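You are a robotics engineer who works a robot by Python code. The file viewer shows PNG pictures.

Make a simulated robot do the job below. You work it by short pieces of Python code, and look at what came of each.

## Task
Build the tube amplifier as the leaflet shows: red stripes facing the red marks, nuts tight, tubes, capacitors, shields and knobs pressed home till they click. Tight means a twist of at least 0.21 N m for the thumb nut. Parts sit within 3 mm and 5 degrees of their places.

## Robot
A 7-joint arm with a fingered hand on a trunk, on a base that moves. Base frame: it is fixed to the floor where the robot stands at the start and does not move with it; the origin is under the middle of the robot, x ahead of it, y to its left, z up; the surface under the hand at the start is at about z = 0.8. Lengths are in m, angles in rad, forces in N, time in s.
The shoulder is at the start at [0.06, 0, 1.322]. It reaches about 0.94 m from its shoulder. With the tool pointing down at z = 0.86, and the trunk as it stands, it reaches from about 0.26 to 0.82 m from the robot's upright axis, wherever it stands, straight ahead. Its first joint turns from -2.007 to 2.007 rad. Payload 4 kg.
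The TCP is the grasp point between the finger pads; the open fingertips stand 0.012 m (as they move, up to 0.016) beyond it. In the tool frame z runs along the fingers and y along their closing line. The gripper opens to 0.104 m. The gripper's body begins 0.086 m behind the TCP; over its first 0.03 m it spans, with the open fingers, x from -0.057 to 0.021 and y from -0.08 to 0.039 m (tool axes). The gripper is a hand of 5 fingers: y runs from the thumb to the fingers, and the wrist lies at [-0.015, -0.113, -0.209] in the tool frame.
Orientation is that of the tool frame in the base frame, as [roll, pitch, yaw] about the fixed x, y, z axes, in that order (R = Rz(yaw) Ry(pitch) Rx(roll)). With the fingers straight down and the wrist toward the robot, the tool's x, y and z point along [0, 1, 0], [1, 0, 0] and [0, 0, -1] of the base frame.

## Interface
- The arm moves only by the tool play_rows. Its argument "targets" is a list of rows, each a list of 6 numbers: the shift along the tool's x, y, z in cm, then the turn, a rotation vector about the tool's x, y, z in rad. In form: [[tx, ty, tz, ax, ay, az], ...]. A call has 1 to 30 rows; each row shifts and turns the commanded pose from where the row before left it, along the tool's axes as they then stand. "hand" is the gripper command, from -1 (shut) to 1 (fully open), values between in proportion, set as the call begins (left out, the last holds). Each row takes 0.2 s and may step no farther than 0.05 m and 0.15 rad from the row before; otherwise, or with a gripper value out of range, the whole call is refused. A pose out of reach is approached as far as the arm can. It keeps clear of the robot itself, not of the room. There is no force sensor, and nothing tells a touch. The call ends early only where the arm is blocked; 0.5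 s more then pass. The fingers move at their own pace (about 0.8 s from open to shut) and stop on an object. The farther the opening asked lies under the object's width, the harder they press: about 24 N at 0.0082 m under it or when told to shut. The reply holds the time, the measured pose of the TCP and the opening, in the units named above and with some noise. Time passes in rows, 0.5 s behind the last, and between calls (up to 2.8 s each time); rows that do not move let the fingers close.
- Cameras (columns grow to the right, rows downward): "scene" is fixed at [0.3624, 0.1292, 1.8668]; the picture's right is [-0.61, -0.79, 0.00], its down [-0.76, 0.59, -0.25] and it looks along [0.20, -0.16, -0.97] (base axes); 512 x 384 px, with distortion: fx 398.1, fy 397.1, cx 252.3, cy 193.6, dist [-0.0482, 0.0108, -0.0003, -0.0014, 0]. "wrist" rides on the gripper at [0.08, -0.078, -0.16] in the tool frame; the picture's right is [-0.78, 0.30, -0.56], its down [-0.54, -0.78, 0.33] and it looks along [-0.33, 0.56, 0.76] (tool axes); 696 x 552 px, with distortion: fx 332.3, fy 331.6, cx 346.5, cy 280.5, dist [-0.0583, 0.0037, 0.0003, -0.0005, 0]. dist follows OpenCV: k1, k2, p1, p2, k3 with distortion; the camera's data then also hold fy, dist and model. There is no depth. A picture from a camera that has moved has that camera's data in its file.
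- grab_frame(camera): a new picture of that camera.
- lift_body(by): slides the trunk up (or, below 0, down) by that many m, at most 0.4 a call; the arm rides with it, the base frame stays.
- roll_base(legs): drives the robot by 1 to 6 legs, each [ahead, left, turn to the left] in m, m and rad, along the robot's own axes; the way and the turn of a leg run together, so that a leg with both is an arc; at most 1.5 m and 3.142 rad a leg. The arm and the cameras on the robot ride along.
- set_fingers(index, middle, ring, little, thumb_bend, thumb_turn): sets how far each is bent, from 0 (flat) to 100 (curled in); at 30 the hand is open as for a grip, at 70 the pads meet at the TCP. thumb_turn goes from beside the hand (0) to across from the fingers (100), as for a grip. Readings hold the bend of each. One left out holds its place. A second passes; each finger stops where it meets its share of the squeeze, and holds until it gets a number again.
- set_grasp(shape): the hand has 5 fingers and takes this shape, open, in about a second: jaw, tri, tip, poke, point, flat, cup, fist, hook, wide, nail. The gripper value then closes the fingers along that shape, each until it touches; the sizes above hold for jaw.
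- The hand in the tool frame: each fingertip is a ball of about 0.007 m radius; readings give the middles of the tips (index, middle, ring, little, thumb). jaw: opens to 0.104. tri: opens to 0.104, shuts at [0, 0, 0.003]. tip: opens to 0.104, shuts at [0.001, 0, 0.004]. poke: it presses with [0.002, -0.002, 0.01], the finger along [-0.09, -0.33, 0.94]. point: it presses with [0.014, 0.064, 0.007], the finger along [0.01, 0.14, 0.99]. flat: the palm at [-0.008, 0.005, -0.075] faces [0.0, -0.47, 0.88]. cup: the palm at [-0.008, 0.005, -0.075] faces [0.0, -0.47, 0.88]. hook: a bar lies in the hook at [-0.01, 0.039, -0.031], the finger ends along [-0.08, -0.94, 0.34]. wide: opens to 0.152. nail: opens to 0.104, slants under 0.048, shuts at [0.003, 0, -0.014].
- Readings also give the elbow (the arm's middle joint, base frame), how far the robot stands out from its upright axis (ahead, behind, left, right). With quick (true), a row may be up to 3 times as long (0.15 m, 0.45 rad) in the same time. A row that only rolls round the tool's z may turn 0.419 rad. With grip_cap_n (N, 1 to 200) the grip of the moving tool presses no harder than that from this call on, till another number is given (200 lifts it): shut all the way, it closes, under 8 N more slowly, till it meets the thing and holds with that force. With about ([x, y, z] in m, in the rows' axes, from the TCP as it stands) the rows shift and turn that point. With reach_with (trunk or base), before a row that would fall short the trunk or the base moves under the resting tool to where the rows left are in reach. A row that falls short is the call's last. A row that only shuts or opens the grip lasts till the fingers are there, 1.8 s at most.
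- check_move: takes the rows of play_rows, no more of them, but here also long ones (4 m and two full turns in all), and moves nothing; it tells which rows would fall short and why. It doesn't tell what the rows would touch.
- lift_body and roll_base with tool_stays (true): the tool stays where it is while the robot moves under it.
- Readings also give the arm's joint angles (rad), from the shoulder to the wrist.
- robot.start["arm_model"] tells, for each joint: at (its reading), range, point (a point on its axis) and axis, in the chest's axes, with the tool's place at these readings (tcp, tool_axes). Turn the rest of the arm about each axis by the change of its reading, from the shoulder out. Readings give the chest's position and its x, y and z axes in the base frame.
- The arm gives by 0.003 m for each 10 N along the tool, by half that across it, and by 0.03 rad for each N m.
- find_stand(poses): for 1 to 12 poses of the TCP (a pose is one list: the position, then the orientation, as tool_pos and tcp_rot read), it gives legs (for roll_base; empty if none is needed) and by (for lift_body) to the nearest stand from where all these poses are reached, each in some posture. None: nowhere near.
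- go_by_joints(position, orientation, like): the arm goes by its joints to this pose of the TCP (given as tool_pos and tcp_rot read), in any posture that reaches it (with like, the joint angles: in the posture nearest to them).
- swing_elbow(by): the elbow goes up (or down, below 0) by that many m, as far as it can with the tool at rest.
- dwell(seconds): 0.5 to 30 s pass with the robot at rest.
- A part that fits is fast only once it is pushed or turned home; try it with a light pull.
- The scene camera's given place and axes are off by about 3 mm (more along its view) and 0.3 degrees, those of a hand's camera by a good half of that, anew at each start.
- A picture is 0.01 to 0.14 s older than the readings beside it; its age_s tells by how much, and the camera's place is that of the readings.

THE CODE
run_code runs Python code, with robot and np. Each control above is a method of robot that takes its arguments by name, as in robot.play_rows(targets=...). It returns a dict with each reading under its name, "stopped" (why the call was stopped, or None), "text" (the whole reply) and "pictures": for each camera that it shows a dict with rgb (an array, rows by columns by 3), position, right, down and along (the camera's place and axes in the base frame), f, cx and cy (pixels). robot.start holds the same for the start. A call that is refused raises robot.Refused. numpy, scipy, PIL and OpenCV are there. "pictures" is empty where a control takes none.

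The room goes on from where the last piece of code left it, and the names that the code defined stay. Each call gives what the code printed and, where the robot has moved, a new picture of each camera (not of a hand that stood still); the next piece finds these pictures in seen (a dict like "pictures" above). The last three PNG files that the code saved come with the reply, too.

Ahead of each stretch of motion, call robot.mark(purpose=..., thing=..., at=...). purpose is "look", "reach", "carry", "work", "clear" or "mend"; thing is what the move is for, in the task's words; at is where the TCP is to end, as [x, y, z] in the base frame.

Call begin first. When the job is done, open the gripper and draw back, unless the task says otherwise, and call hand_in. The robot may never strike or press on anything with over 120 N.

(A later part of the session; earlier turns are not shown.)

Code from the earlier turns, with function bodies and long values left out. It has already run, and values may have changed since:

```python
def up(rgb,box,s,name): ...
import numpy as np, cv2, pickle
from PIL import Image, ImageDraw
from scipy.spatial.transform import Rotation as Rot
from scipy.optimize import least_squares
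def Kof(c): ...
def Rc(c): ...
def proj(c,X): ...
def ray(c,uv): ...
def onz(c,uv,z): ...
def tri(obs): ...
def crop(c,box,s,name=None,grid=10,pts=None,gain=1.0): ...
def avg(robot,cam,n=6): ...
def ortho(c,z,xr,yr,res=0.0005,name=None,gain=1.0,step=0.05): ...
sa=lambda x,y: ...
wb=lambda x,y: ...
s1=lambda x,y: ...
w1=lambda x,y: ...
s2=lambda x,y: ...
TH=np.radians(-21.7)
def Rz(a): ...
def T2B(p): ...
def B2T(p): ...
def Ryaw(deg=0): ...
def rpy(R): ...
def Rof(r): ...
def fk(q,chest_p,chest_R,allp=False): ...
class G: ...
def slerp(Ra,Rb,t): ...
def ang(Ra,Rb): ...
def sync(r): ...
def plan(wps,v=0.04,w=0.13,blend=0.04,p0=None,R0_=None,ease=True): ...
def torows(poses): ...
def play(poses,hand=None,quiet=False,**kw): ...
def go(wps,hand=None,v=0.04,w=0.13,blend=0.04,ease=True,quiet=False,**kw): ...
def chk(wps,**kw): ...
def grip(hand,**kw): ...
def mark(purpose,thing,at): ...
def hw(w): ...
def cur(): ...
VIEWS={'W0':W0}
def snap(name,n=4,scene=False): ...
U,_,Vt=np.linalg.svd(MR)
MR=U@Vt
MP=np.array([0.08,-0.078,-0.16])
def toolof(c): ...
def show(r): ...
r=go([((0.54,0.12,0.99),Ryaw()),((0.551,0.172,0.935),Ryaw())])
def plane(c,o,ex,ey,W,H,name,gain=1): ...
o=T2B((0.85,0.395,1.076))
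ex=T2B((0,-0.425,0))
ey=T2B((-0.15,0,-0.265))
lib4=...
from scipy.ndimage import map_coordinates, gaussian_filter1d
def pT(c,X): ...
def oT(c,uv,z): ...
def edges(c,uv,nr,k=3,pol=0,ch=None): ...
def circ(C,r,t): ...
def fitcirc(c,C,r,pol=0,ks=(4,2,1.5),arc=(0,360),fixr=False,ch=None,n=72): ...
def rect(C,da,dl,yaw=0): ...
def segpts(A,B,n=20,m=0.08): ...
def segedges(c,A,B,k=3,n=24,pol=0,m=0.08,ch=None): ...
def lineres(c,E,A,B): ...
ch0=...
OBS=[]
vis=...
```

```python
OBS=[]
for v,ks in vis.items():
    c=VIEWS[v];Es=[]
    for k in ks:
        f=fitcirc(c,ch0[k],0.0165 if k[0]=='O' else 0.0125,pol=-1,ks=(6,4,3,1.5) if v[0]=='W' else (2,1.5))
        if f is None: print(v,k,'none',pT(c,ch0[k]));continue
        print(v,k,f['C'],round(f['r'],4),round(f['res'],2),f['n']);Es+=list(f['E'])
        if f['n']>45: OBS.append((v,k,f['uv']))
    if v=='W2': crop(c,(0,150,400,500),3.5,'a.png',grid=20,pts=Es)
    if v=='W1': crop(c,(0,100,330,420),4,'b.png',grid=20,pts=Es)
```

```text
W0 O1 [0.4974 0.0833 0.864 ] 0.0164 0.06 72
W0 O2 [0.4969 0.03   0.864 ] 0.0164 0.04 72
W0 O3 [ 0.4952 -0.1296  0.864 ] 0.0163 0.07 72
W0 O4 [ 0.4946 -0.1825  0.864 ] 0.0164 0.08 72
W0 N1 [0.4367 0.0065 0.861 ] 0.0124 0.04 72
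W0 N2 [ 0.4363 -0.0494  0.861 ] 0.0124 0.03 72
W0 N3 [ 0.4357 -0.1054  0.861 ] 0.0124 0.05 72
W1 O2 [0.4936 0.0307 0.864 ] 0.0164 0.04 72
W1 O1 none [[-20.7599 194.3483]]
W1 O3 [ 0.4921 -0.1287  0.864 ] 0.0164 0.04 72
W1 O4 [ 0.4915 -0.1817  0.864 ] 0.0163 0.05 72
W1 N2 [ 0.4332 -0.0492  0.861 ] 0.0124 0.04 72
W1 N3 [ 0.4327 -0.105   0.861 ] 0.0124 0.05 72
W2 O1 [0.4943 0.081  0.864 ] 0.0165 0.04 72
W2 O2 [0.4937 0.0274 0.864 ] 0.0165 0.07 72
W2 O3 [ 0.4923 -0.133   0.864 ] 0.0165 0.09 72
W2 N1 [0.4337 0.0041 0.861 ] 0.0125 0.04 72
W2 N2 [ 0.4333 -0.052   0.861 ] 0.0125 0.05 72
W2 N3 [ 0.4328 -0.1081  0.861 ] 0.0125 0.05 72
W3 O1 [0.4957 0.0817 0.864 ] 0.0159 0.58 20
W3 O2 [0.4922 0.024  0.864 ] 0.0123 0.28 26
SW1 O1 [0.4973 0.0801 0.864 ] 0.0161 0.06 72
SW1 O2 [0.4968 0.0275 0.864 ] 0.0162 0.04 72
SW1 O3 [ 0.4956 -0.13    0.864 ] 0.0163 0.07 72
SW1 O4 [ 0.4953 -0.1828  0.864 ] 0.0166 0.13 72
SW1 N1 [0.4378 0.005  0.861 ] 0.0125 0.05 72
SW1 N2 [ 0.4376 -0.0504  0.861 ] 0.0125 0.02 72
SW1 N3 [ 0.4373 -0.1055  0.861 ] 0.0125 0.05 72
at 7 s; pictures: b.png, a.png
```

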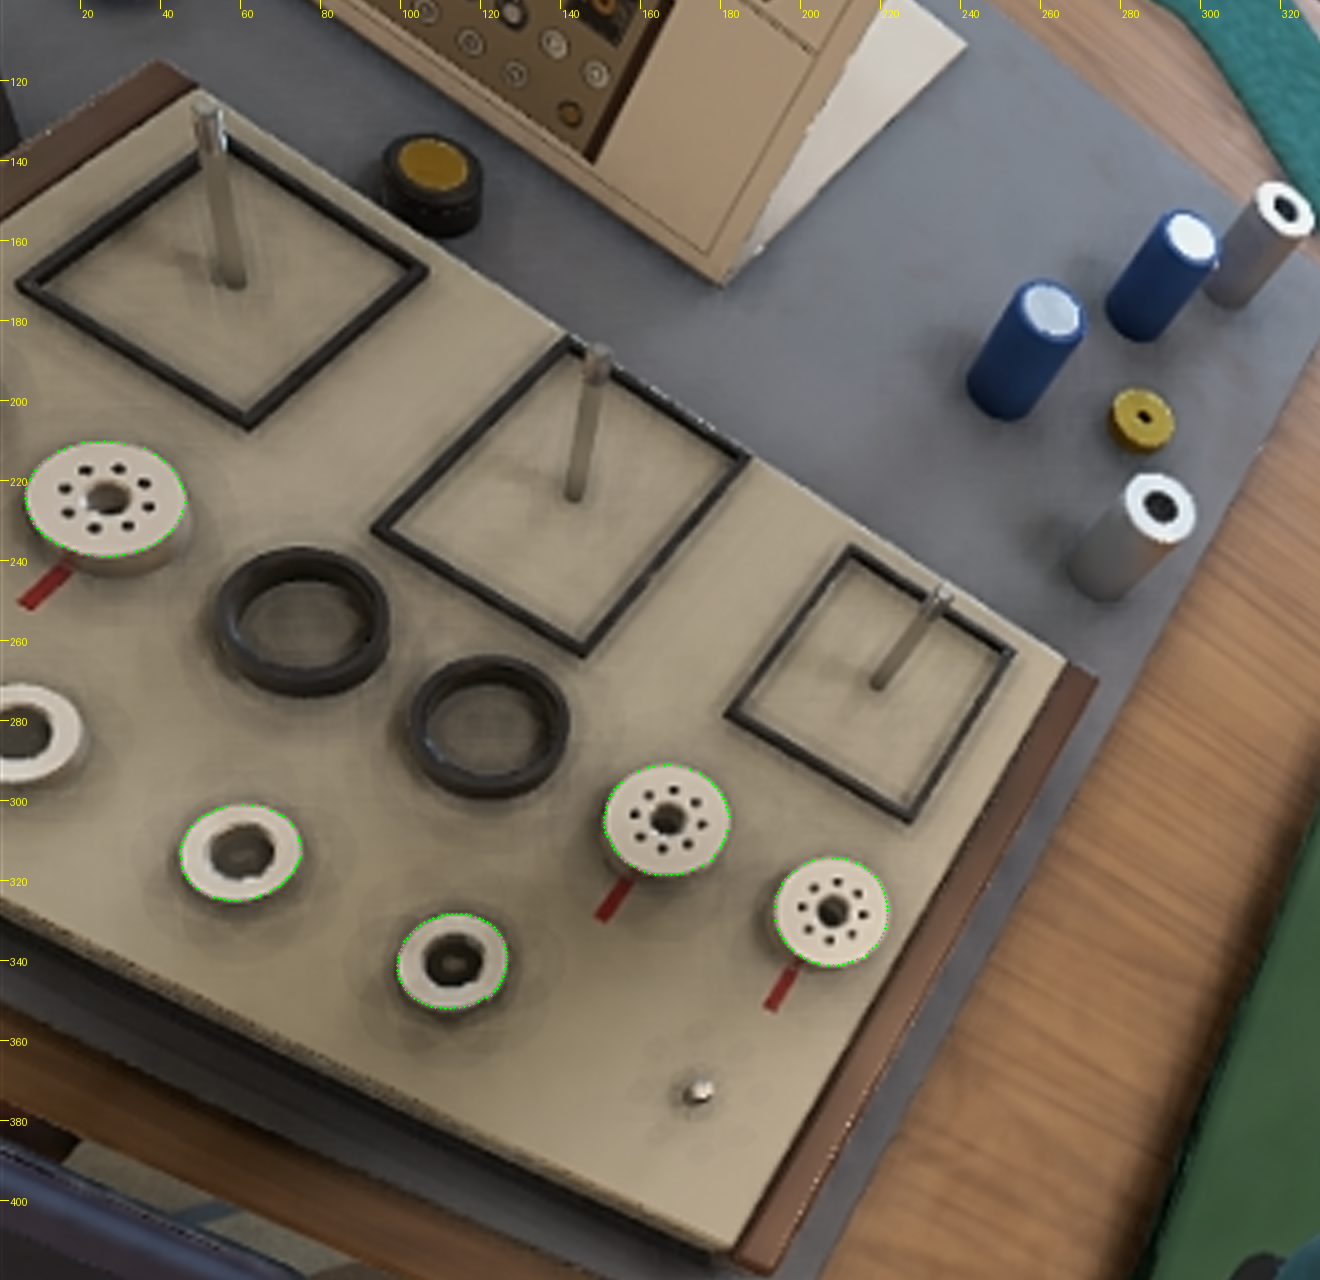

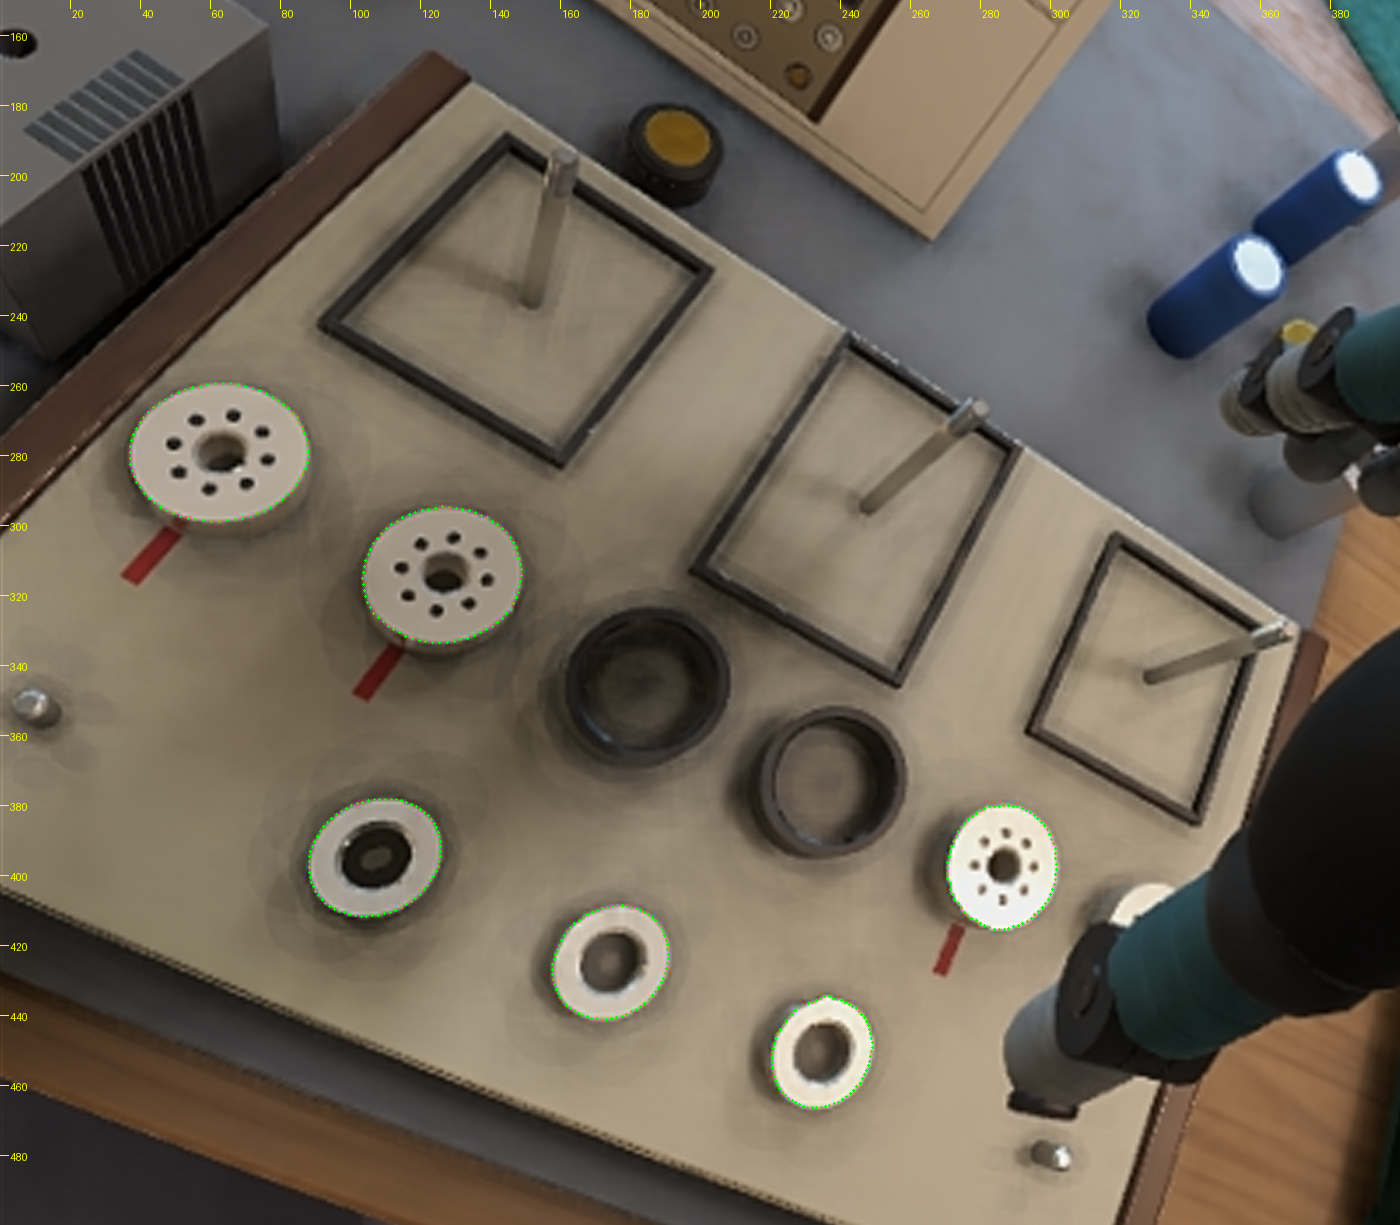

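```python
def addobs(v,k,uv0,z,r,pol=0,ks=(4,2,1.5),ch=None,minn=40,**kw):
    c=VIEWS[v];f=fitcirc(c,oT(c,uv0,z),r,pol,ks,ch=ch,**kw)
    if f is None: print(v,k,'none');return
    print(v,k,f['C'],round(f['r'],4),round(f['res'],2),f['n'])
    if f['n']>=minn:
        OBS[:]=[o for o in OBS if not(o[0]==v and o[1]==k)];OBS.append((v,k,f['uv']))
    return f
addobs('W3','O1',(368,484),0.864,0.0165,-1);addobs('W3','O2',(416,505),0.864,0.0165,-1)
addobs('W3','Tg',(299.7,363.7),0.873,0.004,1,(2,1.5));addobs('W3','Tb1',(172.3,356.3),0.866,0.004,1,(2,1.5))
addobs('W0','Tg',w1(911,962),0.873,0.004,1,(2,1.5));addobs('W0','Tb1',w1(531,738),0.866,0.004,1,(2,1.5))
addobs('W2','Tg',(4.5,162.5),0.873,0.004,1,(2,1.5))
addobs('W3','shA',(219,514),0.864,0.014,-1);addobs('W0','shA',w1(390,1124),0.864,0.014,-1);addobs('SW1','shA',s1(1142,637),0.864,0.014,-1,(2,1.5))
addobs('W3','nutA',(311.7,260),0.818,0.003,1,(1.5,1));addobs('W0','nutA',w1(1274,916),0.818,0.003,1,(1.5,1));addobs('W2','nutA',(98,120),0.818,0.003,1,(2,1));addobs('W1','nutA',(27,83),0.818,0.003,1,(2,1))
addobs('W1','shB',(290,227),0.864,0.014,-1,(2,1.5));addobs('W0','shB',wb(1363,619),0.864,0.014,-1,(2,1.5));addobs('SW1','shB',s2(607,710),0.864,0.014,-1,(2,1.5))
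addobs('W1','shC',(321.3,152),0.864,0.014,-1,(2,1.5));addobs('W2','shC',(407,189.5),0.864,0.014,-1,(2,1.5));addobs('SW1','shC',s2(324,177),0.864,0.014,-1,(2,1.5))
for k,uv in {'Tg':s1(1085,372),'Tb1':s1(910,516),'nutA':s1(976,139)}.items(): OBS.append(('SW1',k,np.array(uv)))
def corr(c,x):
    # x: mount shift (tool axes), mount turn (tool axes)
    c=dict(c);raw=c.get('raw',c);p,R=toolof(raw)
    c['raw']={k:raw[k] for k in('position','right','down','along')}
    c['position']=p+R@(MP+x[:3]);M=(R@Rot.from_rotvec(x[3:6]).as_matrix()@MR.T).T
    c['right'],c['down'],c['along']=M;return c
def wshift(c,d,rv):
    c=dict(c);R=Rot.from_rotvec(rv).as_matrix();c['position']=c['position']+d
    M=Rc(c)@R.T;c['right'],c['down'],c['along']=M;return c
def BA(OBS,pv=0.0003,rv=0.0007,verbose=True,x0=None):
    names=sorted({o[1] for o in OBS});vs=sorted({o[0] for o in OBS})
    names=[k for k in names if sum(o[1]==k for o in OBS)>=2];O=[o for o in OBS if o[1] in names]
    X0=np.array([B2T(tri([(VIEWS[o[0]],o[2]) for o in O if o[1]==k])[0]) for k in names])
    light={v:{k:x for k,x in VIEWS[v].items() if k!='rgb'} for v in vs}
    for v in vs:
        if 'raw' in light[v]: light[v].update(light[v].pop('raw'))
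    grp={v:([names.index(o[1]) for o in O if o[0]==v],np.array([o[2] for o in O if o[0]==v])) for v in vs}
    nv=len(vs)
    def cams(x):
        return {v:wshift(light[v] if v[0]=='S' else corr(light[v],x[:6]),T2B(x[6+6*i:9+6*i]),T2B(x[9+6*i:12+6*i])) for i,v in enumerate(vs)}
    def f(x):
        X=x[6+6*nv:].reshape(-1,3);cs=cams(x);res=[x[:3]/0.0018,x[3:6]/0.003]
        for i,v in enumerate(vs):
            d=x[6+6*i:12+6*i]
            if v[0]=='S': res+= [d[:3]/0.005,d[3:]/0.006]
            elif v in('W0',): res+=[d[:3]/[.004,.004,.0005],d[3:]/[.001,.001,.004]]
            elif v in('W1',): res+=[d[:3]/0.001,d[3:]/0.002]
            else: res+=[d[:3]/pv,d[3:]/rv]
            if len(grp[v][0]): res.append(((pT(cs[v],X[grp[v][0]])-grp[v][1])/0.15).ravel())
        for g in 'ON':
            z=[X[i,2] for i,k in enumerate(names) if k[0]==g and len(k)==2];res.append((np.array(z)-np.mean(z))/0.0001)
        return np.concatenate(res)
    o=least_squares(f,np.r_[np.zeros(6+6*nv),X0.ravel()],loss='soft_l1',x_scale=1e-3)
    x=o.x;X=dict(zip(names,x[6+6*nv:].reshape(-1,3)));cs=cams(x)
    sd=np.sqrt(np.diag(np.linalg.inv(o.jac.T@o.jac)))
    if verbose:
        print('mount',x[:3]*1e3,np.degrees(x[3:6]),'sd',sd[:3]*1e3,np.degrees(sd[3:6]),'cost',o.cost)
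        for i,v in enumerate(vs): print(v,np.round(x[6+6*i:9+6*i]*1e3,2),np.round(np.degrees(x[9+6*i:12+6*i]),3),'rms',np.round(np.sqrt(np.mean((pT(cs[v],[X[names[j]] for j in grp[v][0]])-grp[v][1])**2)),2))
        for k in names: print(k,X[k])
    return x[:6],X,cs
MX,XX,CS=BA(OBS)
```

```text
W3 O1 [0.4923 0.073  0.864 ] 0.0165 0.04 72
W3 O2 [0.4918 0.0194 0.864 ] 0.0165 0.07 72
W3 Tg [0.5475 0.1662 0.873 ] 0.0039 0.09 72
W3 Tb1 [0.5151 0.2435 0.866 ] 0.0039 0.1 72
W0 Tg [0.5513 0.1718 0.873 ] 0.0038 0.09 72
W0 Tb1 [0.5187 0.2484 0.866 ] 0.0038 0.03 72
W2 Tg [0.5489 0.1698 0.873 ] 0.0038 0.05 45
W3 shA [0.447  0.1741 0.864 ] 0.0147 0.05 72
W0 shA [0.451  0.1798 0.864 ] 0.0149 0.03 72
SW1 shA [0.4517 0.1781 0.864 ] 0.0148 0.06 72
W3 nutA [0.669  0.1758 0.818 ] 0.0031 0.08 72
W0 nutA [0.6726 0.1833 0.818 ] 0.0028 0.05 72
W2 nutA [0.6702 0.1811 0.818 ] 0.003 0.08 72
W1 nutA [0.6692 0.1829 0.818 ] 0.0031 0.05 72
W1 shB [ 0.6885 -0.2076  0.864 ] 0.0146 0.09 72
W0 shB [ 0.6917 -0.2076  0.864 ] 0.0148 0.05 72
SW1 shB [ 0.6923 -0.2066  0.864 ] 0.0145 0.03 72
W1 shC [ 0.8733 -0.1896  0.864 ] 0.0148 0.1 72
W2 shC [ 0.8766 -0.193   0.864 ] 0.0152 0.14 72
SW1 shC [ 0.8752 -0.1879  0.864 ] 0.0148 0.06 72
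mount [ 0.3166  0.2359 -0.1838] [ 0.21   -0.1364 -0.0396] sd [1.7432 1.7338 1.7273] [0.16   0.0946 0.0961] cost 6.317224165298096
SW1 [-2.21 -1.33 -1.46] [-0.097  0.084 -0.126] rms 0.06
W0 [-1.8  -0.73 -0.12] [-0.024  0.017 -0.031] rms 0.03
W1 [ 0.5  -0.43  0.56] [-0.015 -0.072  0.02 ] rms 0.04
W2 [-0.08  0.01 -0.18] [ 0.014  0.007 -0.008] rms 0.04
W3 [0.05 0.04 0.18] [-0.011 -0.003  0.008] rms 0.02
N1 [0.4325 0.0035 0.8669]
N2 [ 0.4321 -0.0515  0.8669]
N3 [ 0.4316 -0.1067  0.8669]
O1 [0.4913 0.0784 0.8719]
O2 [0.4909 0.0262 0.8718]
O3 [ 0.4895 -0.1301  0.8719]
O4 [ 0.4891 -0.1821  0.8719]
Tb1 [0.5141 0.2435 0.8684]
Tg [0.5461 0.1672 0.8762]
nutA [0.6642 0.1772 0.8236]
shA [0.4469 0.175  0.8678]
shB [ 0.6854 -0.208   0.8679]
shC [ 0.8672 -0.1897  0.8685]
at 7 s; pictures: none, as the robot has not moved
```

```python
for v in CS:
    CS[v]['rgb']=VIEWS[v]['rgb']
def fitrect(c,C,da,dl,yaw,ks=(6,3,2),free=(1,1),sides=(0,1,2,3),name=None,pol=0):
    x=np.array([C[0],C[1],yaw,da,dl]);z=C[2]
    for k in ks:
        P=rect((x[0],x[1],z),x[3],x[4],x[2]);Es={i:segedges(c,P[i],P[(i+1)%4],k,pol=pol) for i in sides}
        def f(y):
            P=rect((y[0],y[1],z),y[3],y[4],y[2])
            return np.concatenate([lineres(c,Es[i],P[i],P[(i+1)%4]) for i in sides if len(Es[i])]+[[(y[3]-da)*(1 if free[0] else 1e5),(y[4]-dl)*(1 if free[1] else 1e5)]])
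        o=least_squares(f,x,loss='cauchy',f_scale=0.4,x_scale=[1e-3,1e-3,1,1e-3,1e-3]);x=o.x
    return x,np.median(np.abs(o.fun)),np.vstack([e for e in Es.values() if len(e)])
x,res,E1=fitrect(CS['W3'],XX['Tg'],0.079,0.06,-3);print(x,res)
x,res,E2=fitrect(CS['W3'],XX['Tb1'],0.063,0.058,2);print(x,res)
crop(CS['W3'],(80,230,400,480),4,'c.png',grid=20,gain=1.5,pts=np.vstack([E1,E2]))
for v in['W0','SW1']:
    print(v,fitrect(CS[v],XX['Tg'],0.079,0.06,-3,ks=(2,1.5))[:2],fitrect(CS[v],XX['Tb1'],0.063,0.058,2,ks=(2,1.5))[:2])
print('Tb2',fitrect(CS['SW1'],oT(CS['SW1'],s1(164,163),0.8684),0.063,0.058,0,ks=(2,1.5))[:2])
w2=lambda x,y:(x/3.5,150+y/3.5);w1b=lambda x,y:(x/4,100+y/4)
def triT(obs):
    X,e=tri([(CS[v] if v in CS else VIEWS[v],uv) for v,uv in obs]);return B2T(X),e
for k,(a,b,c_) in {'st1':((775,138),(207,106),(565,157)),'st2':((1005,408),(599,352),(980,408)),'st3':((1206,683),(945,591),(1290,629)),
  'sb1':((712,244),(232,281),(532,301)),'sb2':((905,488),(574,494),(868,507)),'sb3':((1092,722),(878,683),(1151,678)),'chBL':((735,84),(199,90),(472,82)),'K2':((853,1071),(701,1090),(1059,1157))}.items():
    print(k,*triT([('W0',wb(*a)),('W1',w1b(*b)),('W2',w2(*c_))]))
print('Tg bottom',triT([('W3',(80+528/4,230+686/4)),('W0',w1(636,1068))]))
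print('Tb1 bottom',triT([('SW1',s1(1014,598)),('W0',w1(486,1071))]))
ortho(CS['W2'],0.86,(0.45,0.63),(-0.40,-0.10),0.0002,'a.png',gain=1.2,step=0.02)
```

```text
[ 0.5462  0.1674 -2.2946  0.0796  0.0581] 0.130960375935169
[0.5139 0.2433 3.7185 0.0655 0.0574] 0.10997047520335598
W0 (array([ 0.5463,  0.1671, -2.414 ,  0.0803,  0.0585]), np.float64(0.0617813856469077)) (array([0.5136, 0.2436, 3.9896, 0.0645, 0.0576]), np.float64(0.07130236229176125))
SW1 (array([ 0.5462,  0.1674, -2.5181,  0.0804,  0.0594]), np.float64(0.07046450464696899)) (array([0.514 , 0.2432, 4.488 , 0.0652, 0.0577]), np.float64(0.09119713534382647))
Tb2 (array([0.7244, 0.4793, 2.5466, 0.0654, 0.057 ]), np.float64(0.06703988302014707))
st1 [0.5678 0.0528 0.9307] [[0.5, -0.5], [-0.3, 0.8], [0.0, -0.1]]
st2 [ 0.566  -0.0528  0.9397] [[0.2, -0.2], [0.2, -0.1], [-0.4, 0.6]]
st3 [ 0.5654 -0.1577  0.933 ] [[0.1, -0.4], [0.0, 0.3], [-0.0, 0.2]]
sb1 [0.5653 0.0517 0.8618] [[0.2, 0.1], [-0.0, -0.0], [-0.3, 0.0]]
sb2 [ 0.5662 -0.0527  0.8588] [[0.1, -0.1], [-0.1, 0.2], [0.0, -0.1]]
sb3 [ 0.5652 -0.1579  0.859 ] [[0.1, -0.2], [-0.1, 0.2], [0.0, 0.0]]
chBL [0.6142 0.1007 0.8579] [[-0.4, -0.4], [0.1, -0.1], [0.7, 0.4]]
K2 [ 0.4294 -0.1766  0.8691] [[0.3, -0.0], [-0.2, 0.2], [-0.2, -0.0]]
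Tg bottom (array([0.5074, 0.1985, 0.8157]), [[0.4, -0.4], [-0.3, 0.1]])
Tb1 bottom (array([0.4844, 0.2134, 0.8081]), [[0.0, 0.2], [0.4, -0.1]])
at 7 s; pictures: c.png, a.png
```

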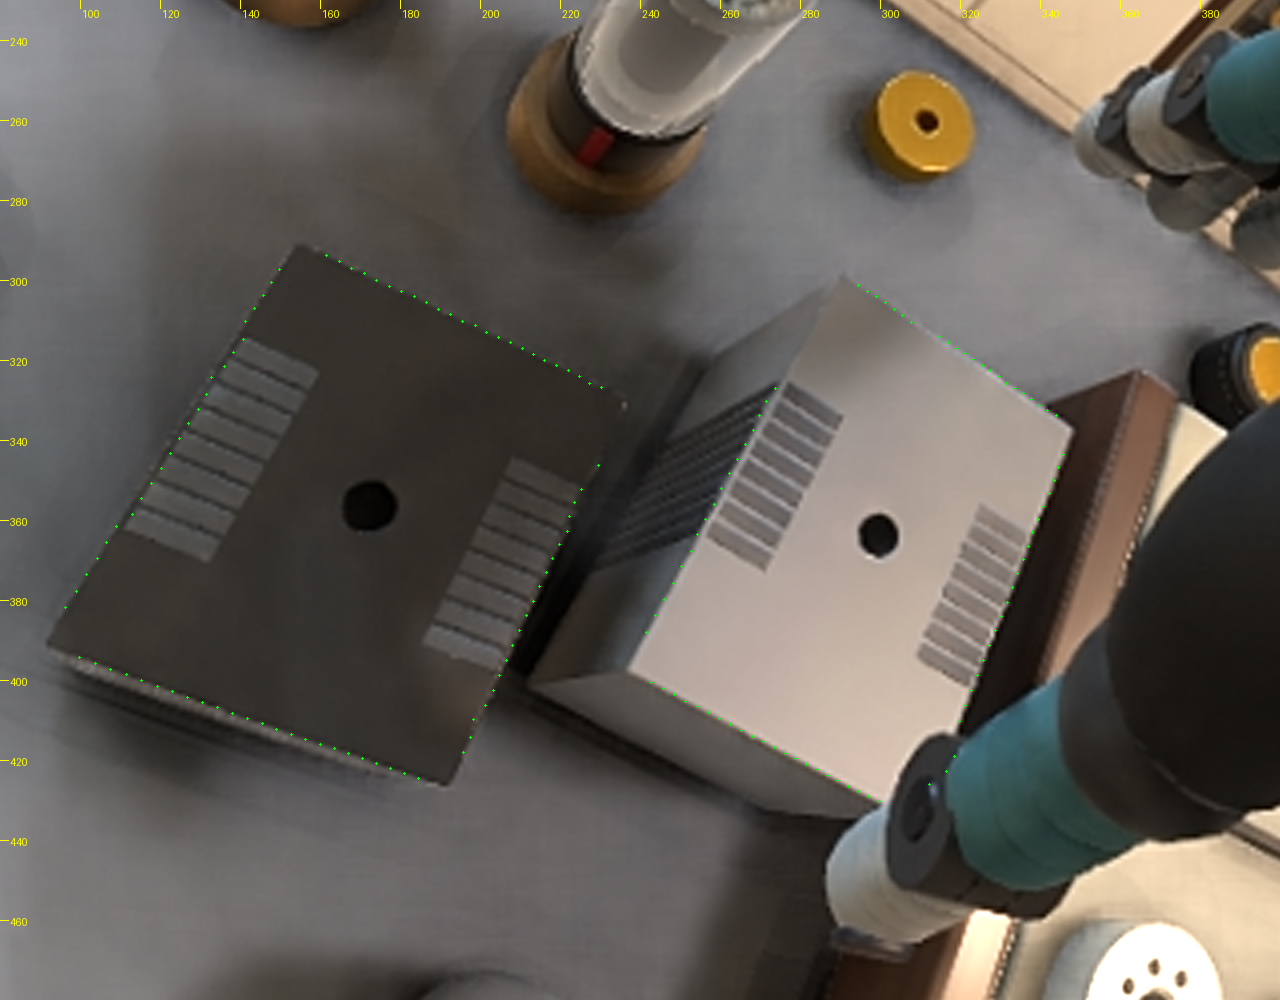

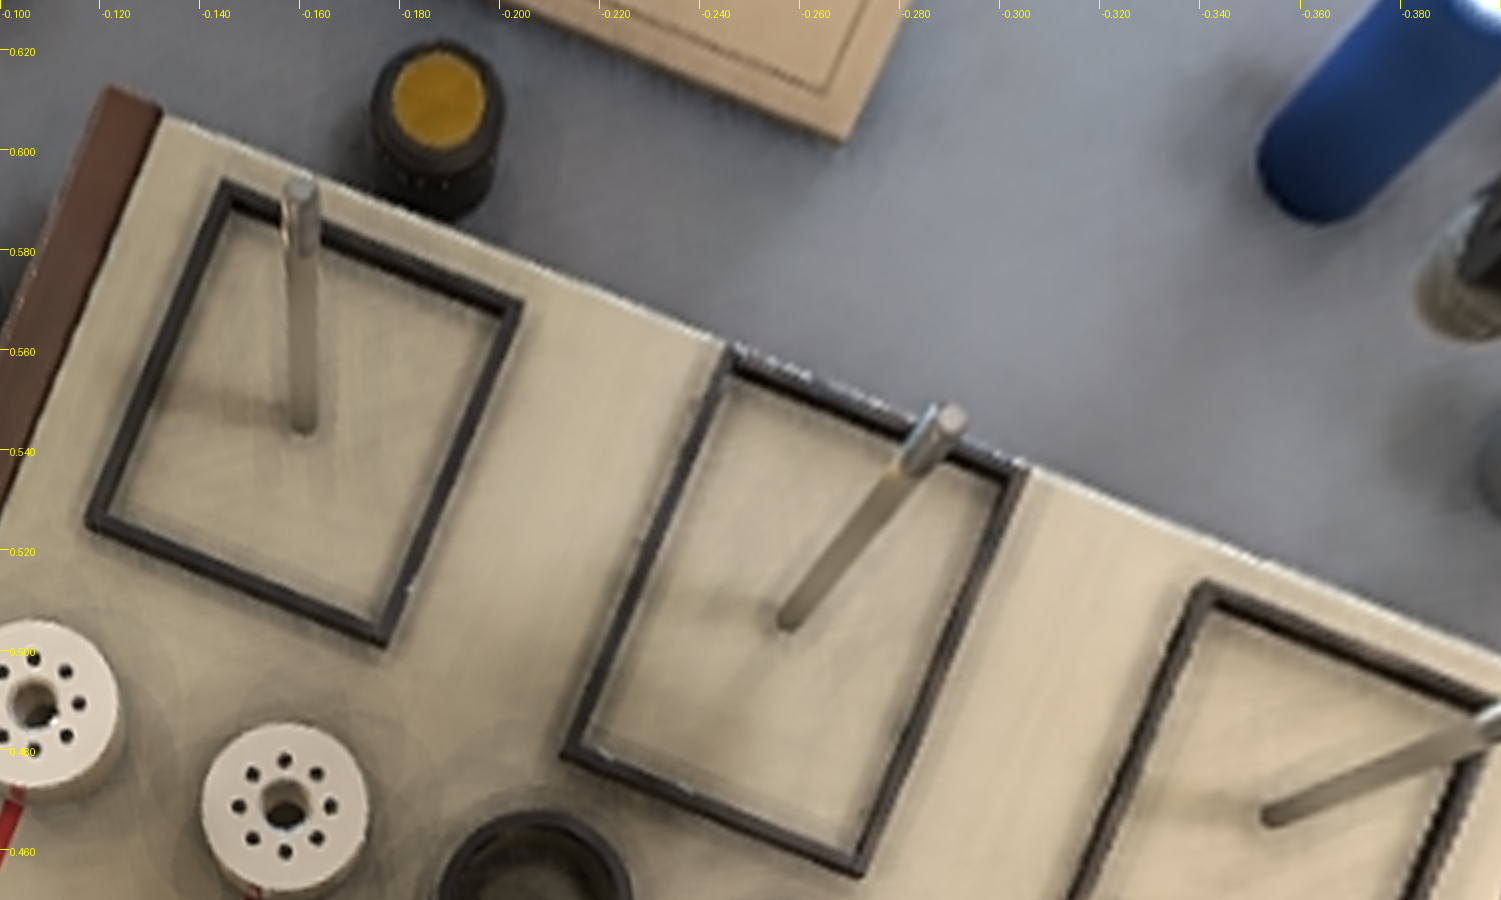

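```python
r=robot.set_grasp(shape='tri');G.r=r;print(r['text'])
c=snap('W4',4);p,R=toolof(c);print(B2T(p-G.p)*1e3,np.degrees(B2T(Rot.from_matrix(R@G.R.T).as_rotvec())))
```

```text
clock: 7.6
tool_pos: [0.5739, -0.0428, 0.9361]
tcp_rot: [-3.138, 0.001, 1.189]
gripper_width: 0.102
shape: tri
bend: [31.0, 30.0, 93.0, 92.0, 30.0, 97.0]
fingertips: [[0.0089, 0.0585, 0.0025], [-0.0093, 0.0597, 0.0039], [-0.0259, -0.007, -0.0518], [-0.0363, -0.009, -0.0549], [-0.0002, -0.0582, 0.0026]]
joint angles: [-0.475, 1.066, -0.147, 2.039, 0.227, -0.565, 0.218]
elbow: [0.4396, 0.0111, 1.4896]
trunk travel left (down, up): [-0.902, 0.088]
robot x, y, heading: [0.0826, 0.0084, -0.385]
stands out: [0.554, 0.276, 0.28, 0.275]
chest position: [0.089, 0.024, 1.3233]
chest axes: [[0.9278, -0.3732, -0.0015], [0.3731, 0.9277, -0.0154], [0.0072, 0.0138, 0.9999]]
[-1.2907  0.2972 -0.0658] [-0.1119  0.0905 -0.2679]
at 8 s; pictures: scene, wrist
```

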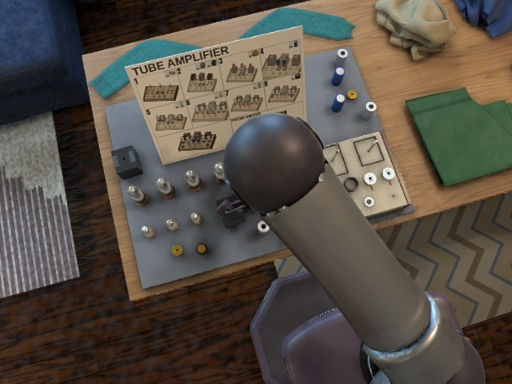

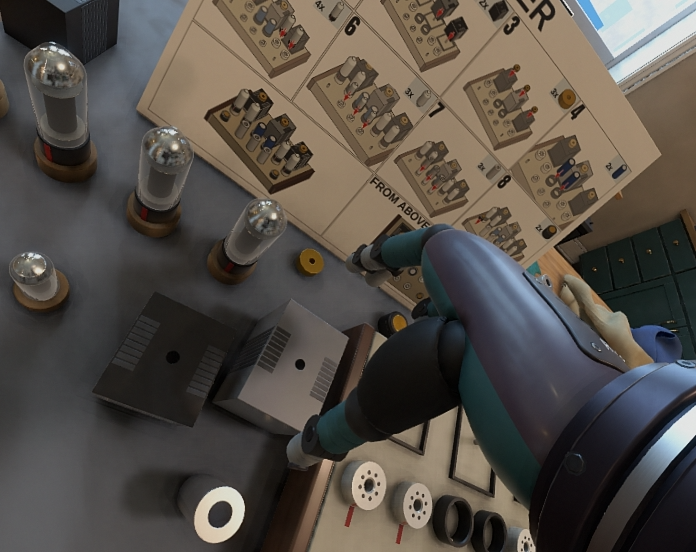

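```python
def meas():
    c=robot.grab_frame(camera='wrist')['pictures']['wrist'];return toolof(c)
def resync(): G.p,G.R=meas()
def show(r):
    p,R=meas();G.e=B2T(p-G.p);G.er=np.degrees(B2T(Rot.from_matrix(R@G.R.T).as_rotvec()))
    print('t',r['clock'],'cmd',B2T(G.p),'err mm',np.round(G.e*1e3,2),'deg',np.round(G.er,2),'w',r['gripper_width'],'q',np.round(r['joint angles'],2),'stop',r['stopped'])
def snap(name,n=4,scene=False):
    c=avg(robot,'wrist',n); c['r']={k:v for k,v in G.r.items() if k!='pictures'}; c['cmd']=(G.p.copy(),G.R.copy()); c['tool']=toolof(c)
    c=corr(c,MX);VIEWS[name]=c
    if scene: VIEWS['S'+name]=scn(n)
    return c
def scn(n=4):
    s=avg(robot,'scene',n)
    for k in('position','right','down','along'): s[k]=CS['SW1'][k]
    return s
def tips(): print(G.r['bend'],np.array(G.r['fingertips'])[[0,1,4]].tolist())
resync()
r=go([((0.5462,0.1673,0.905),Ryaw(-2.35)),((0.5462,0.1673,0.860),Ryaw(-2.35))],v=0.025)
r=grip(-1);tips()
c=snap('g1')
```

```text
t 9.1 cmd [0.5462 0.1673 0.86  ] err mm [ 0.56 -0.77 -0.31] deg [ 0.33 -0.29  0.2 ] w 0.102 q [-0.46  1.3  -0.13  1.91  0.26 -0.67  0.26] stop None
t 10.8 cmd [0.5462 0.1673 0.86  ] err mm [-0.7  -0.89 -0.25] deg [ 0.29 -0.2   0.18] w 0.0728 q [-0.46  1.3  -0.12  1.91  0.26 -0.67  0.26] stop None
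[41.0, 41.0, 97.0, 99.0, 44.0, 99.0] [[0.0089, 0.0447, 0.0042], [-0.0082, 0.0446, 0.0039], [0.0, -0.0437, 0.0029]]
at 11 s; pictures: scene, wrist
```

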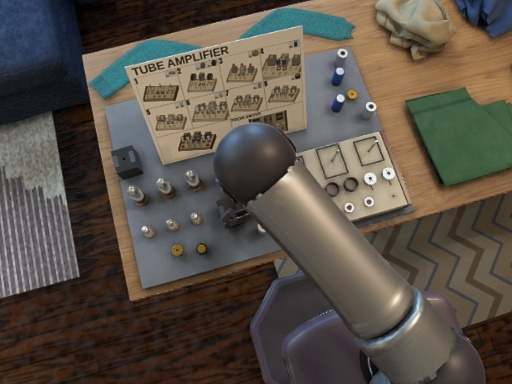

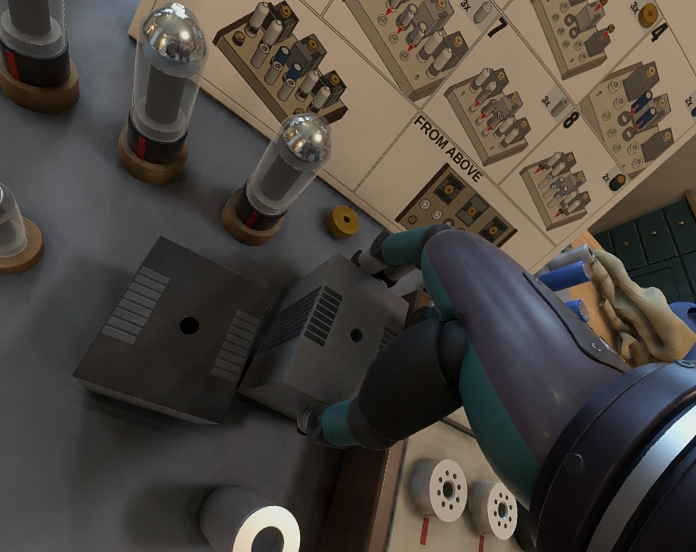

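```python
ST={1:np.array([0.5667,0.0524,0.9315]),2:np.array([0.5658,-0.0526,0.9395]),3:np.array([0.5649,-0.1576,0.9315])};CY=-0.48
mark('carry','grey transformer',(0.5658,-0.0526,0.91))
r=go([((0.5462,0.1673,1.015),Ryaw(-2.35)),((0.5658,-0.0526,1.015),Ryaw(CY)),((0.5658,-0.0526,1.002),Ryaw(CY))],v=0.035,blend=0.05);tips()
c=snap('g2',6)
crop(VIEWS['g1'],(220,220,440,450),5,'a.png',gain=1.8,grid=20)
crop(c,(160,220,440,480),5,'b.png',gain=1.3,grid=20)
```

```text
t 13.9 cmd [ 0.5658 -0.0526  1.002 ] err mm [ 1.01 -1.69  0.32] deg [ 0.14 -0.    0.21] w 0.0728 q [ 0.32  0.87 -0.05  2.06 -0.58 -0.47  0.28] stop None
[41.0, 41.0, 100.0, 100.0, 45.0, 99.0] [[0.0089, 0.0447, 0.0042], [-0.0089, 0.0452, 0.0035], [0.0, -0.0437, 0.0029]]
at 14 s; pictures: scene, wrist, a.png, b.png
```

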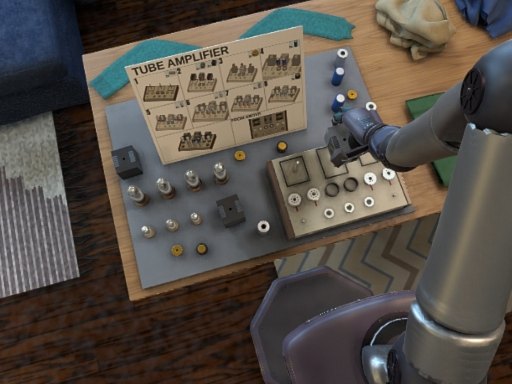

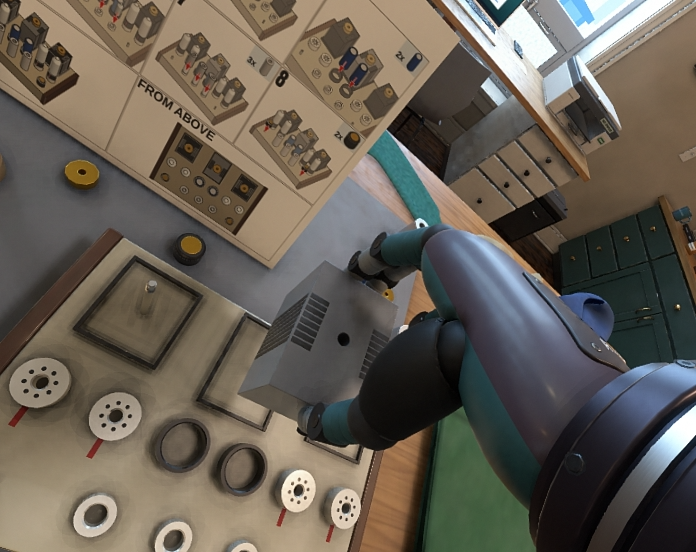

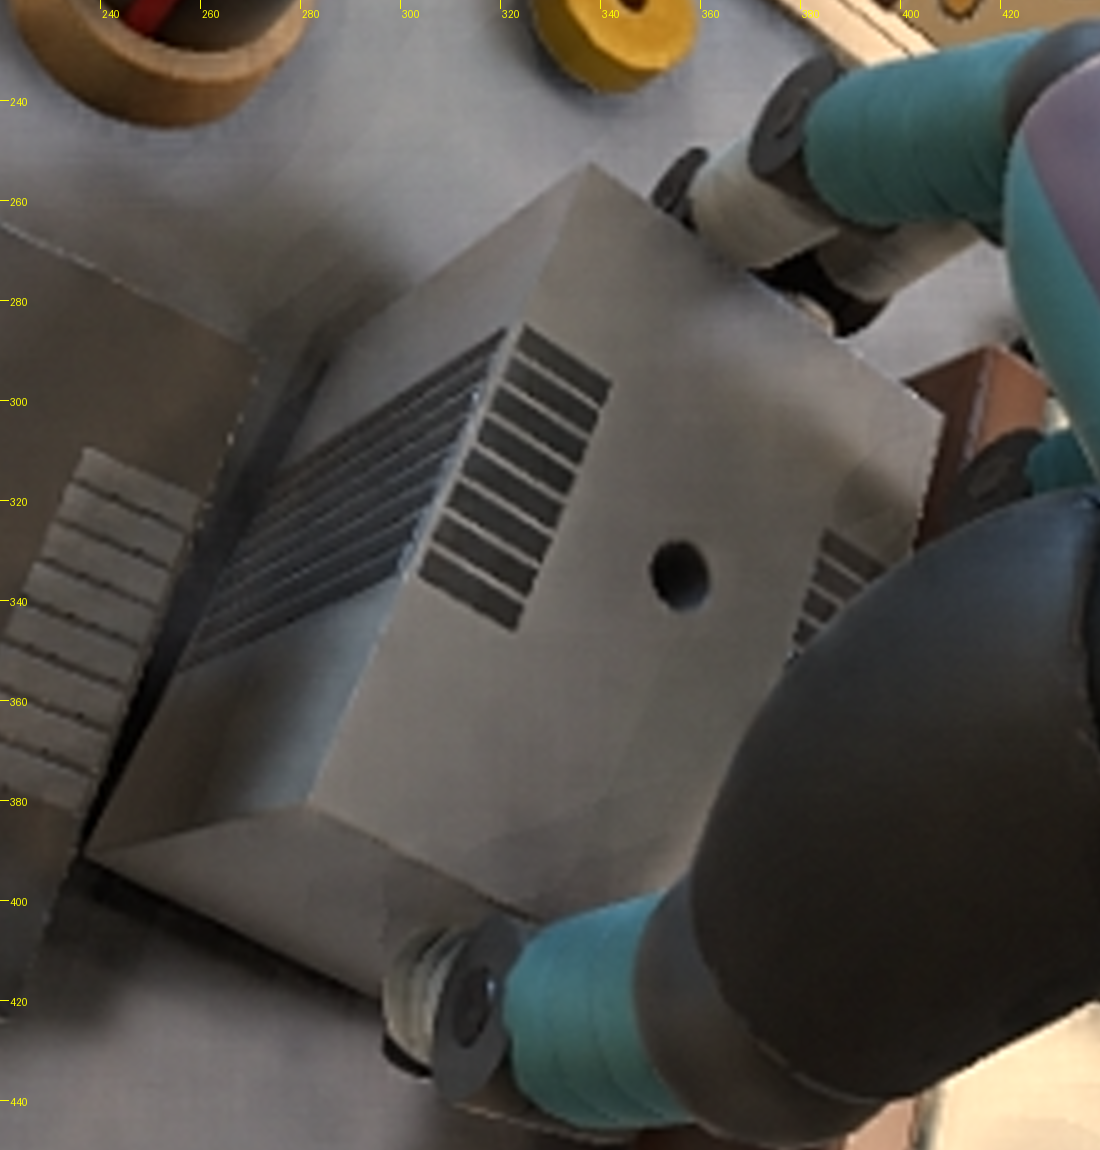

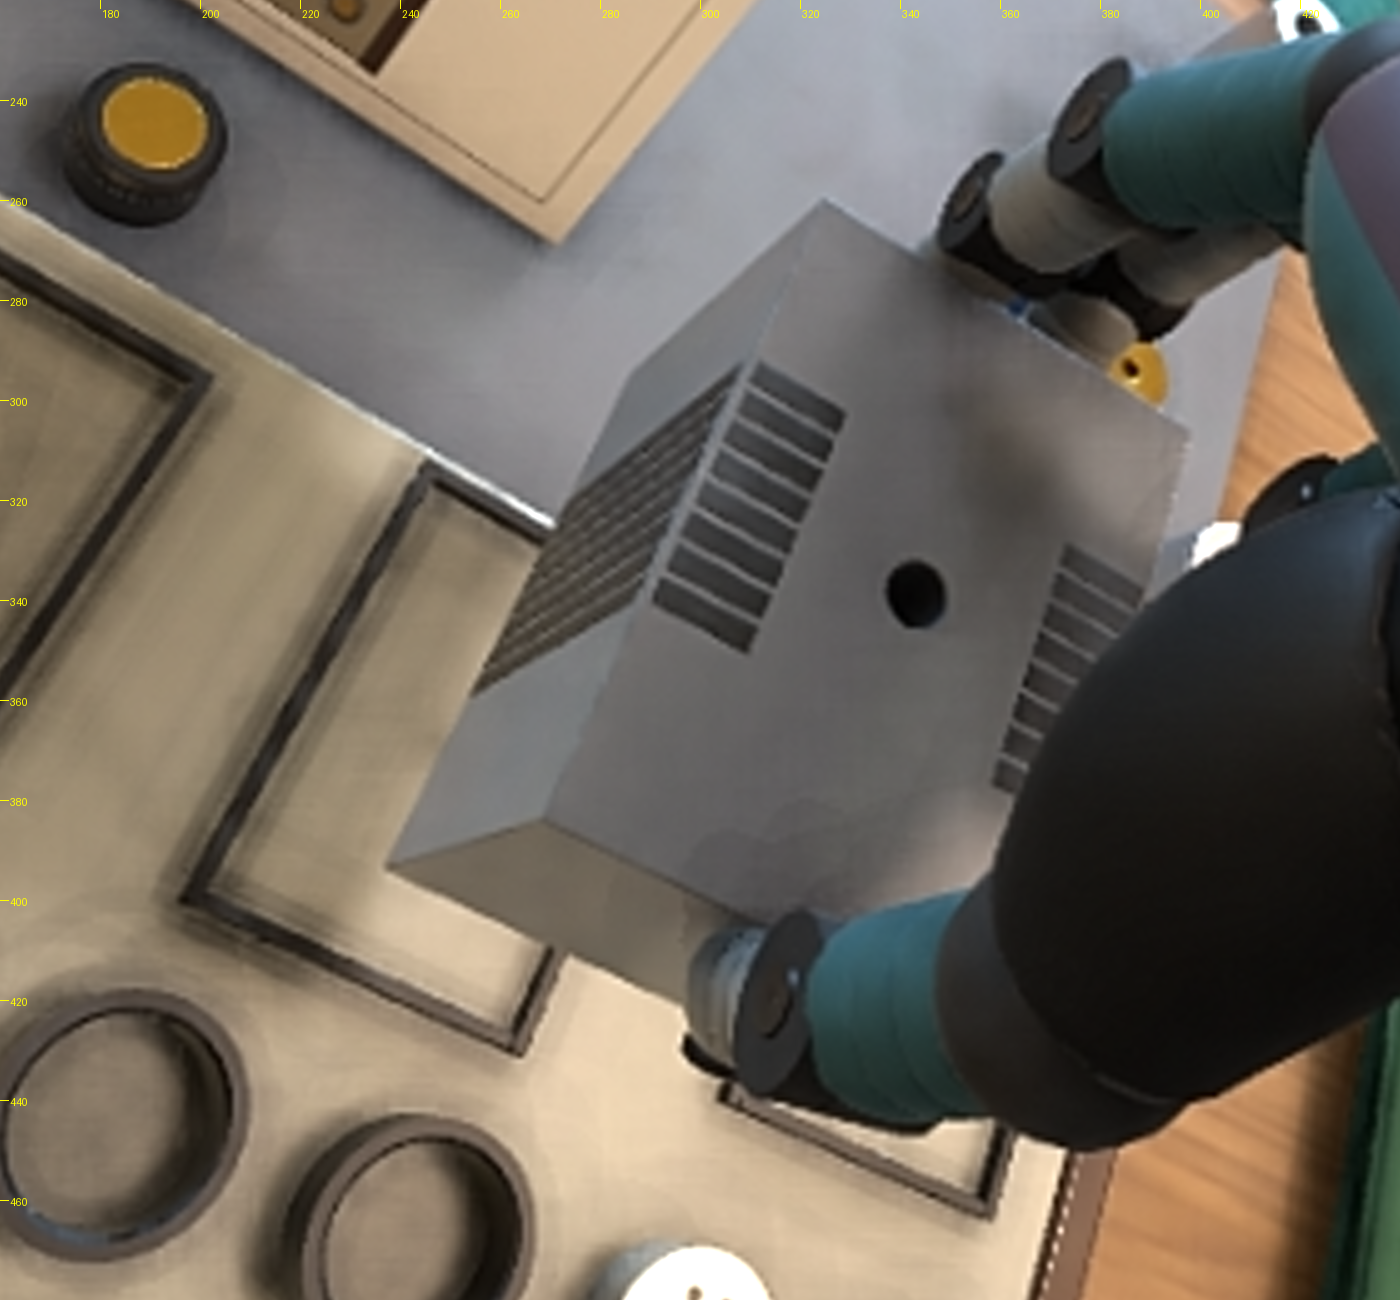

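```python
def boxpts(x,dims):
    da,dl,h=dims;R=Rot.from_rotvec(x[3:6]).as_matrix()
    L={'tBL':(1,1,0),'tBR':(1,-1,0),'tFR':(-1,-1,0),'tFL':(-1,1,0),'bBL':(1,1,-1),'bBR':(1,-1,-1),'bFR':(-1,-1,-1),'bFL':(-1,1,-1),'hole':(0,0,0),'bhole':(0,0,-1)}
    return {k:x[:3]+R@(np.array(v)*[da/2,dl/2,h]) for k,v in L.items()}
def fitbox(c,obs,dims,x0):
    f=lambda x:np.concatenate([pT(c,boxpts(x,dims)[k])[0]-uv for k,uv in obs.items()])
    o=least_squares(f,x0,x_scale=1e-3);return o.x,np.round(o.fun,1)
BE=[('tBL','tBR',.08,.95),('tFL','tBL',.05,.95),('tFL','tFR',.05,.4),('tBL','bBL',.08,.92),('tFL','bFL',.08,.92),('bFL','bBL',.05,.95),('bFL','bFR',.05,.55),('tBR','tFR',.05,.22)]
def refbox(c,x,dims,ks=(3,2,1.5),BE=BE,hole=True,name=None):
    for k in ks:
        B=boxpts(x,dims);Es=[]
        for a,b,t0,t1 in BE:
            d=B[b]-B[a];Es.append(segedges(c,B[a]+t0*d,B[a]+t1*d,k,n=int(8+20*(t1-t0)),m=0))
        h=fitcirc(c,B['hole'],0.0039,1,(2,1.5)) if hole else None
        def f(y):
            B=boxpts(y,dims)
            return np.concatenate([lineres(c,E,B[e[0]],B[e[1]]) for E,e in zip(Es,BE) if len(E)]+([3*(pT(c,B['hole'])[0]-h['uv'])] if h else []))
        o=least_squares(f,x,loss='cauchy',f_scale=0.4,x_scale=1e-3);x=o.x
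    B=boxpts(x,dims)
    print('top',x[:3],'bottom',B['bhole'],'rot deg',np.round(np.degrees(x[3:]),2),'res',round(np.median(np.abs(o.fun)),2),'sd',np.round(0.3*np.sqrt(np.diag(np.linalg.inv(o.jac.T@o.jac)))*[1e3,1e3,1e3,57,57,57],2))
    if name: crop(c,(200,220,440,450),5,name,gain=1.5,grid=20,pts=np.vstack([pT(c,segpts(B[a],B[b],30,0)) for a,b,_,_ in BE]))
    return x
DG=(0.080,0.058,0.068);DB=(0.065,0.0572,0.060)
a=lambda x,y:np.array((220+x/5,220+y/5));b=lambda x,y:np.array((160+x/5,220+y/5))
x,res=fitbox(VIEWS['g1'],{'tBL':a(589,161),'tBR':a(944,415),'tFL':a(306,805),'bFL':a(85,857),'hole':a(681,575)},DG,np.r_[0.546,0.167,0.876,0,0,0]);print(res)
xg1=refbox(VIEWS['g1'],x,DG)
x,res=fitbox(VIEWS['g2'],{'tBL':b(824,199),'tBR':b(1189,430),'tFL':b(544,817),'bFL':b(386,864),'bBL':b(631,375),'hole':b(916,594)},DG,np.r_[0.566,-0.05,1.016,0,0,0]);print(res)
xg2=refbox(VIEWS['g2'],x,DG,name='a.png')
def sock(c,ks=('O1','O2','O3','O4','N1','N2','N3')):
    out={}
    for k in ks:
        uv=pT(c,XX[k])[0]
        if not(25<uv[0]<670 and 20<uv[1]<532): continue
        f=fitcirc(c,XX[k],0.0161 if k[0]=='O' else 0.0122,-1,ks=(4,2,1.5))
        if f and f['n']>55: out[k]=f;print(k,np.round((f['C']-XX[k])*1e3,2),round(f['r'],4),f['n'])
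    return out
s=sock(VIEWS['g2'])
```

```text
[-0.2 -0.3  0.   0.1  0.1 -0.1  0.1 -0.  -0.   0.4]
top [0.5457 0.1663 0.8758] bottom [0.5456 0.1665 0.8078] rot deg [ 0.12  0.08 -2.47] res 0.14 sd [0.06 0.08 0.11 0.09 0.05 0.05]
[ 0.2  0.1 -0.1 -0.  -0.  -0.2  0.1  0.3  0.  -0.3 -0.1  0.1]
top [ 0.567  -0.0533  1.0067] bottom [ 0.568  -0.0581  0.9388] rot deg [-4.02 -0.86 -0.34] res 0.13 sd [0.06 0.09 0.16 0.08 0.06 0.05]
O1 [ 0.04 -0.26  0.  ] 0.016 71
O2 [0.13 0.12 0.  ] 0.0159 72
O3 [0.27 1.13 0.  ] 0.016 72
O4 [0.25 1.38 0.  ] 0.016 69
N1 [0.55 0.33 0.  ] 0.0122 72
at 14 s; pictures: a.png
```

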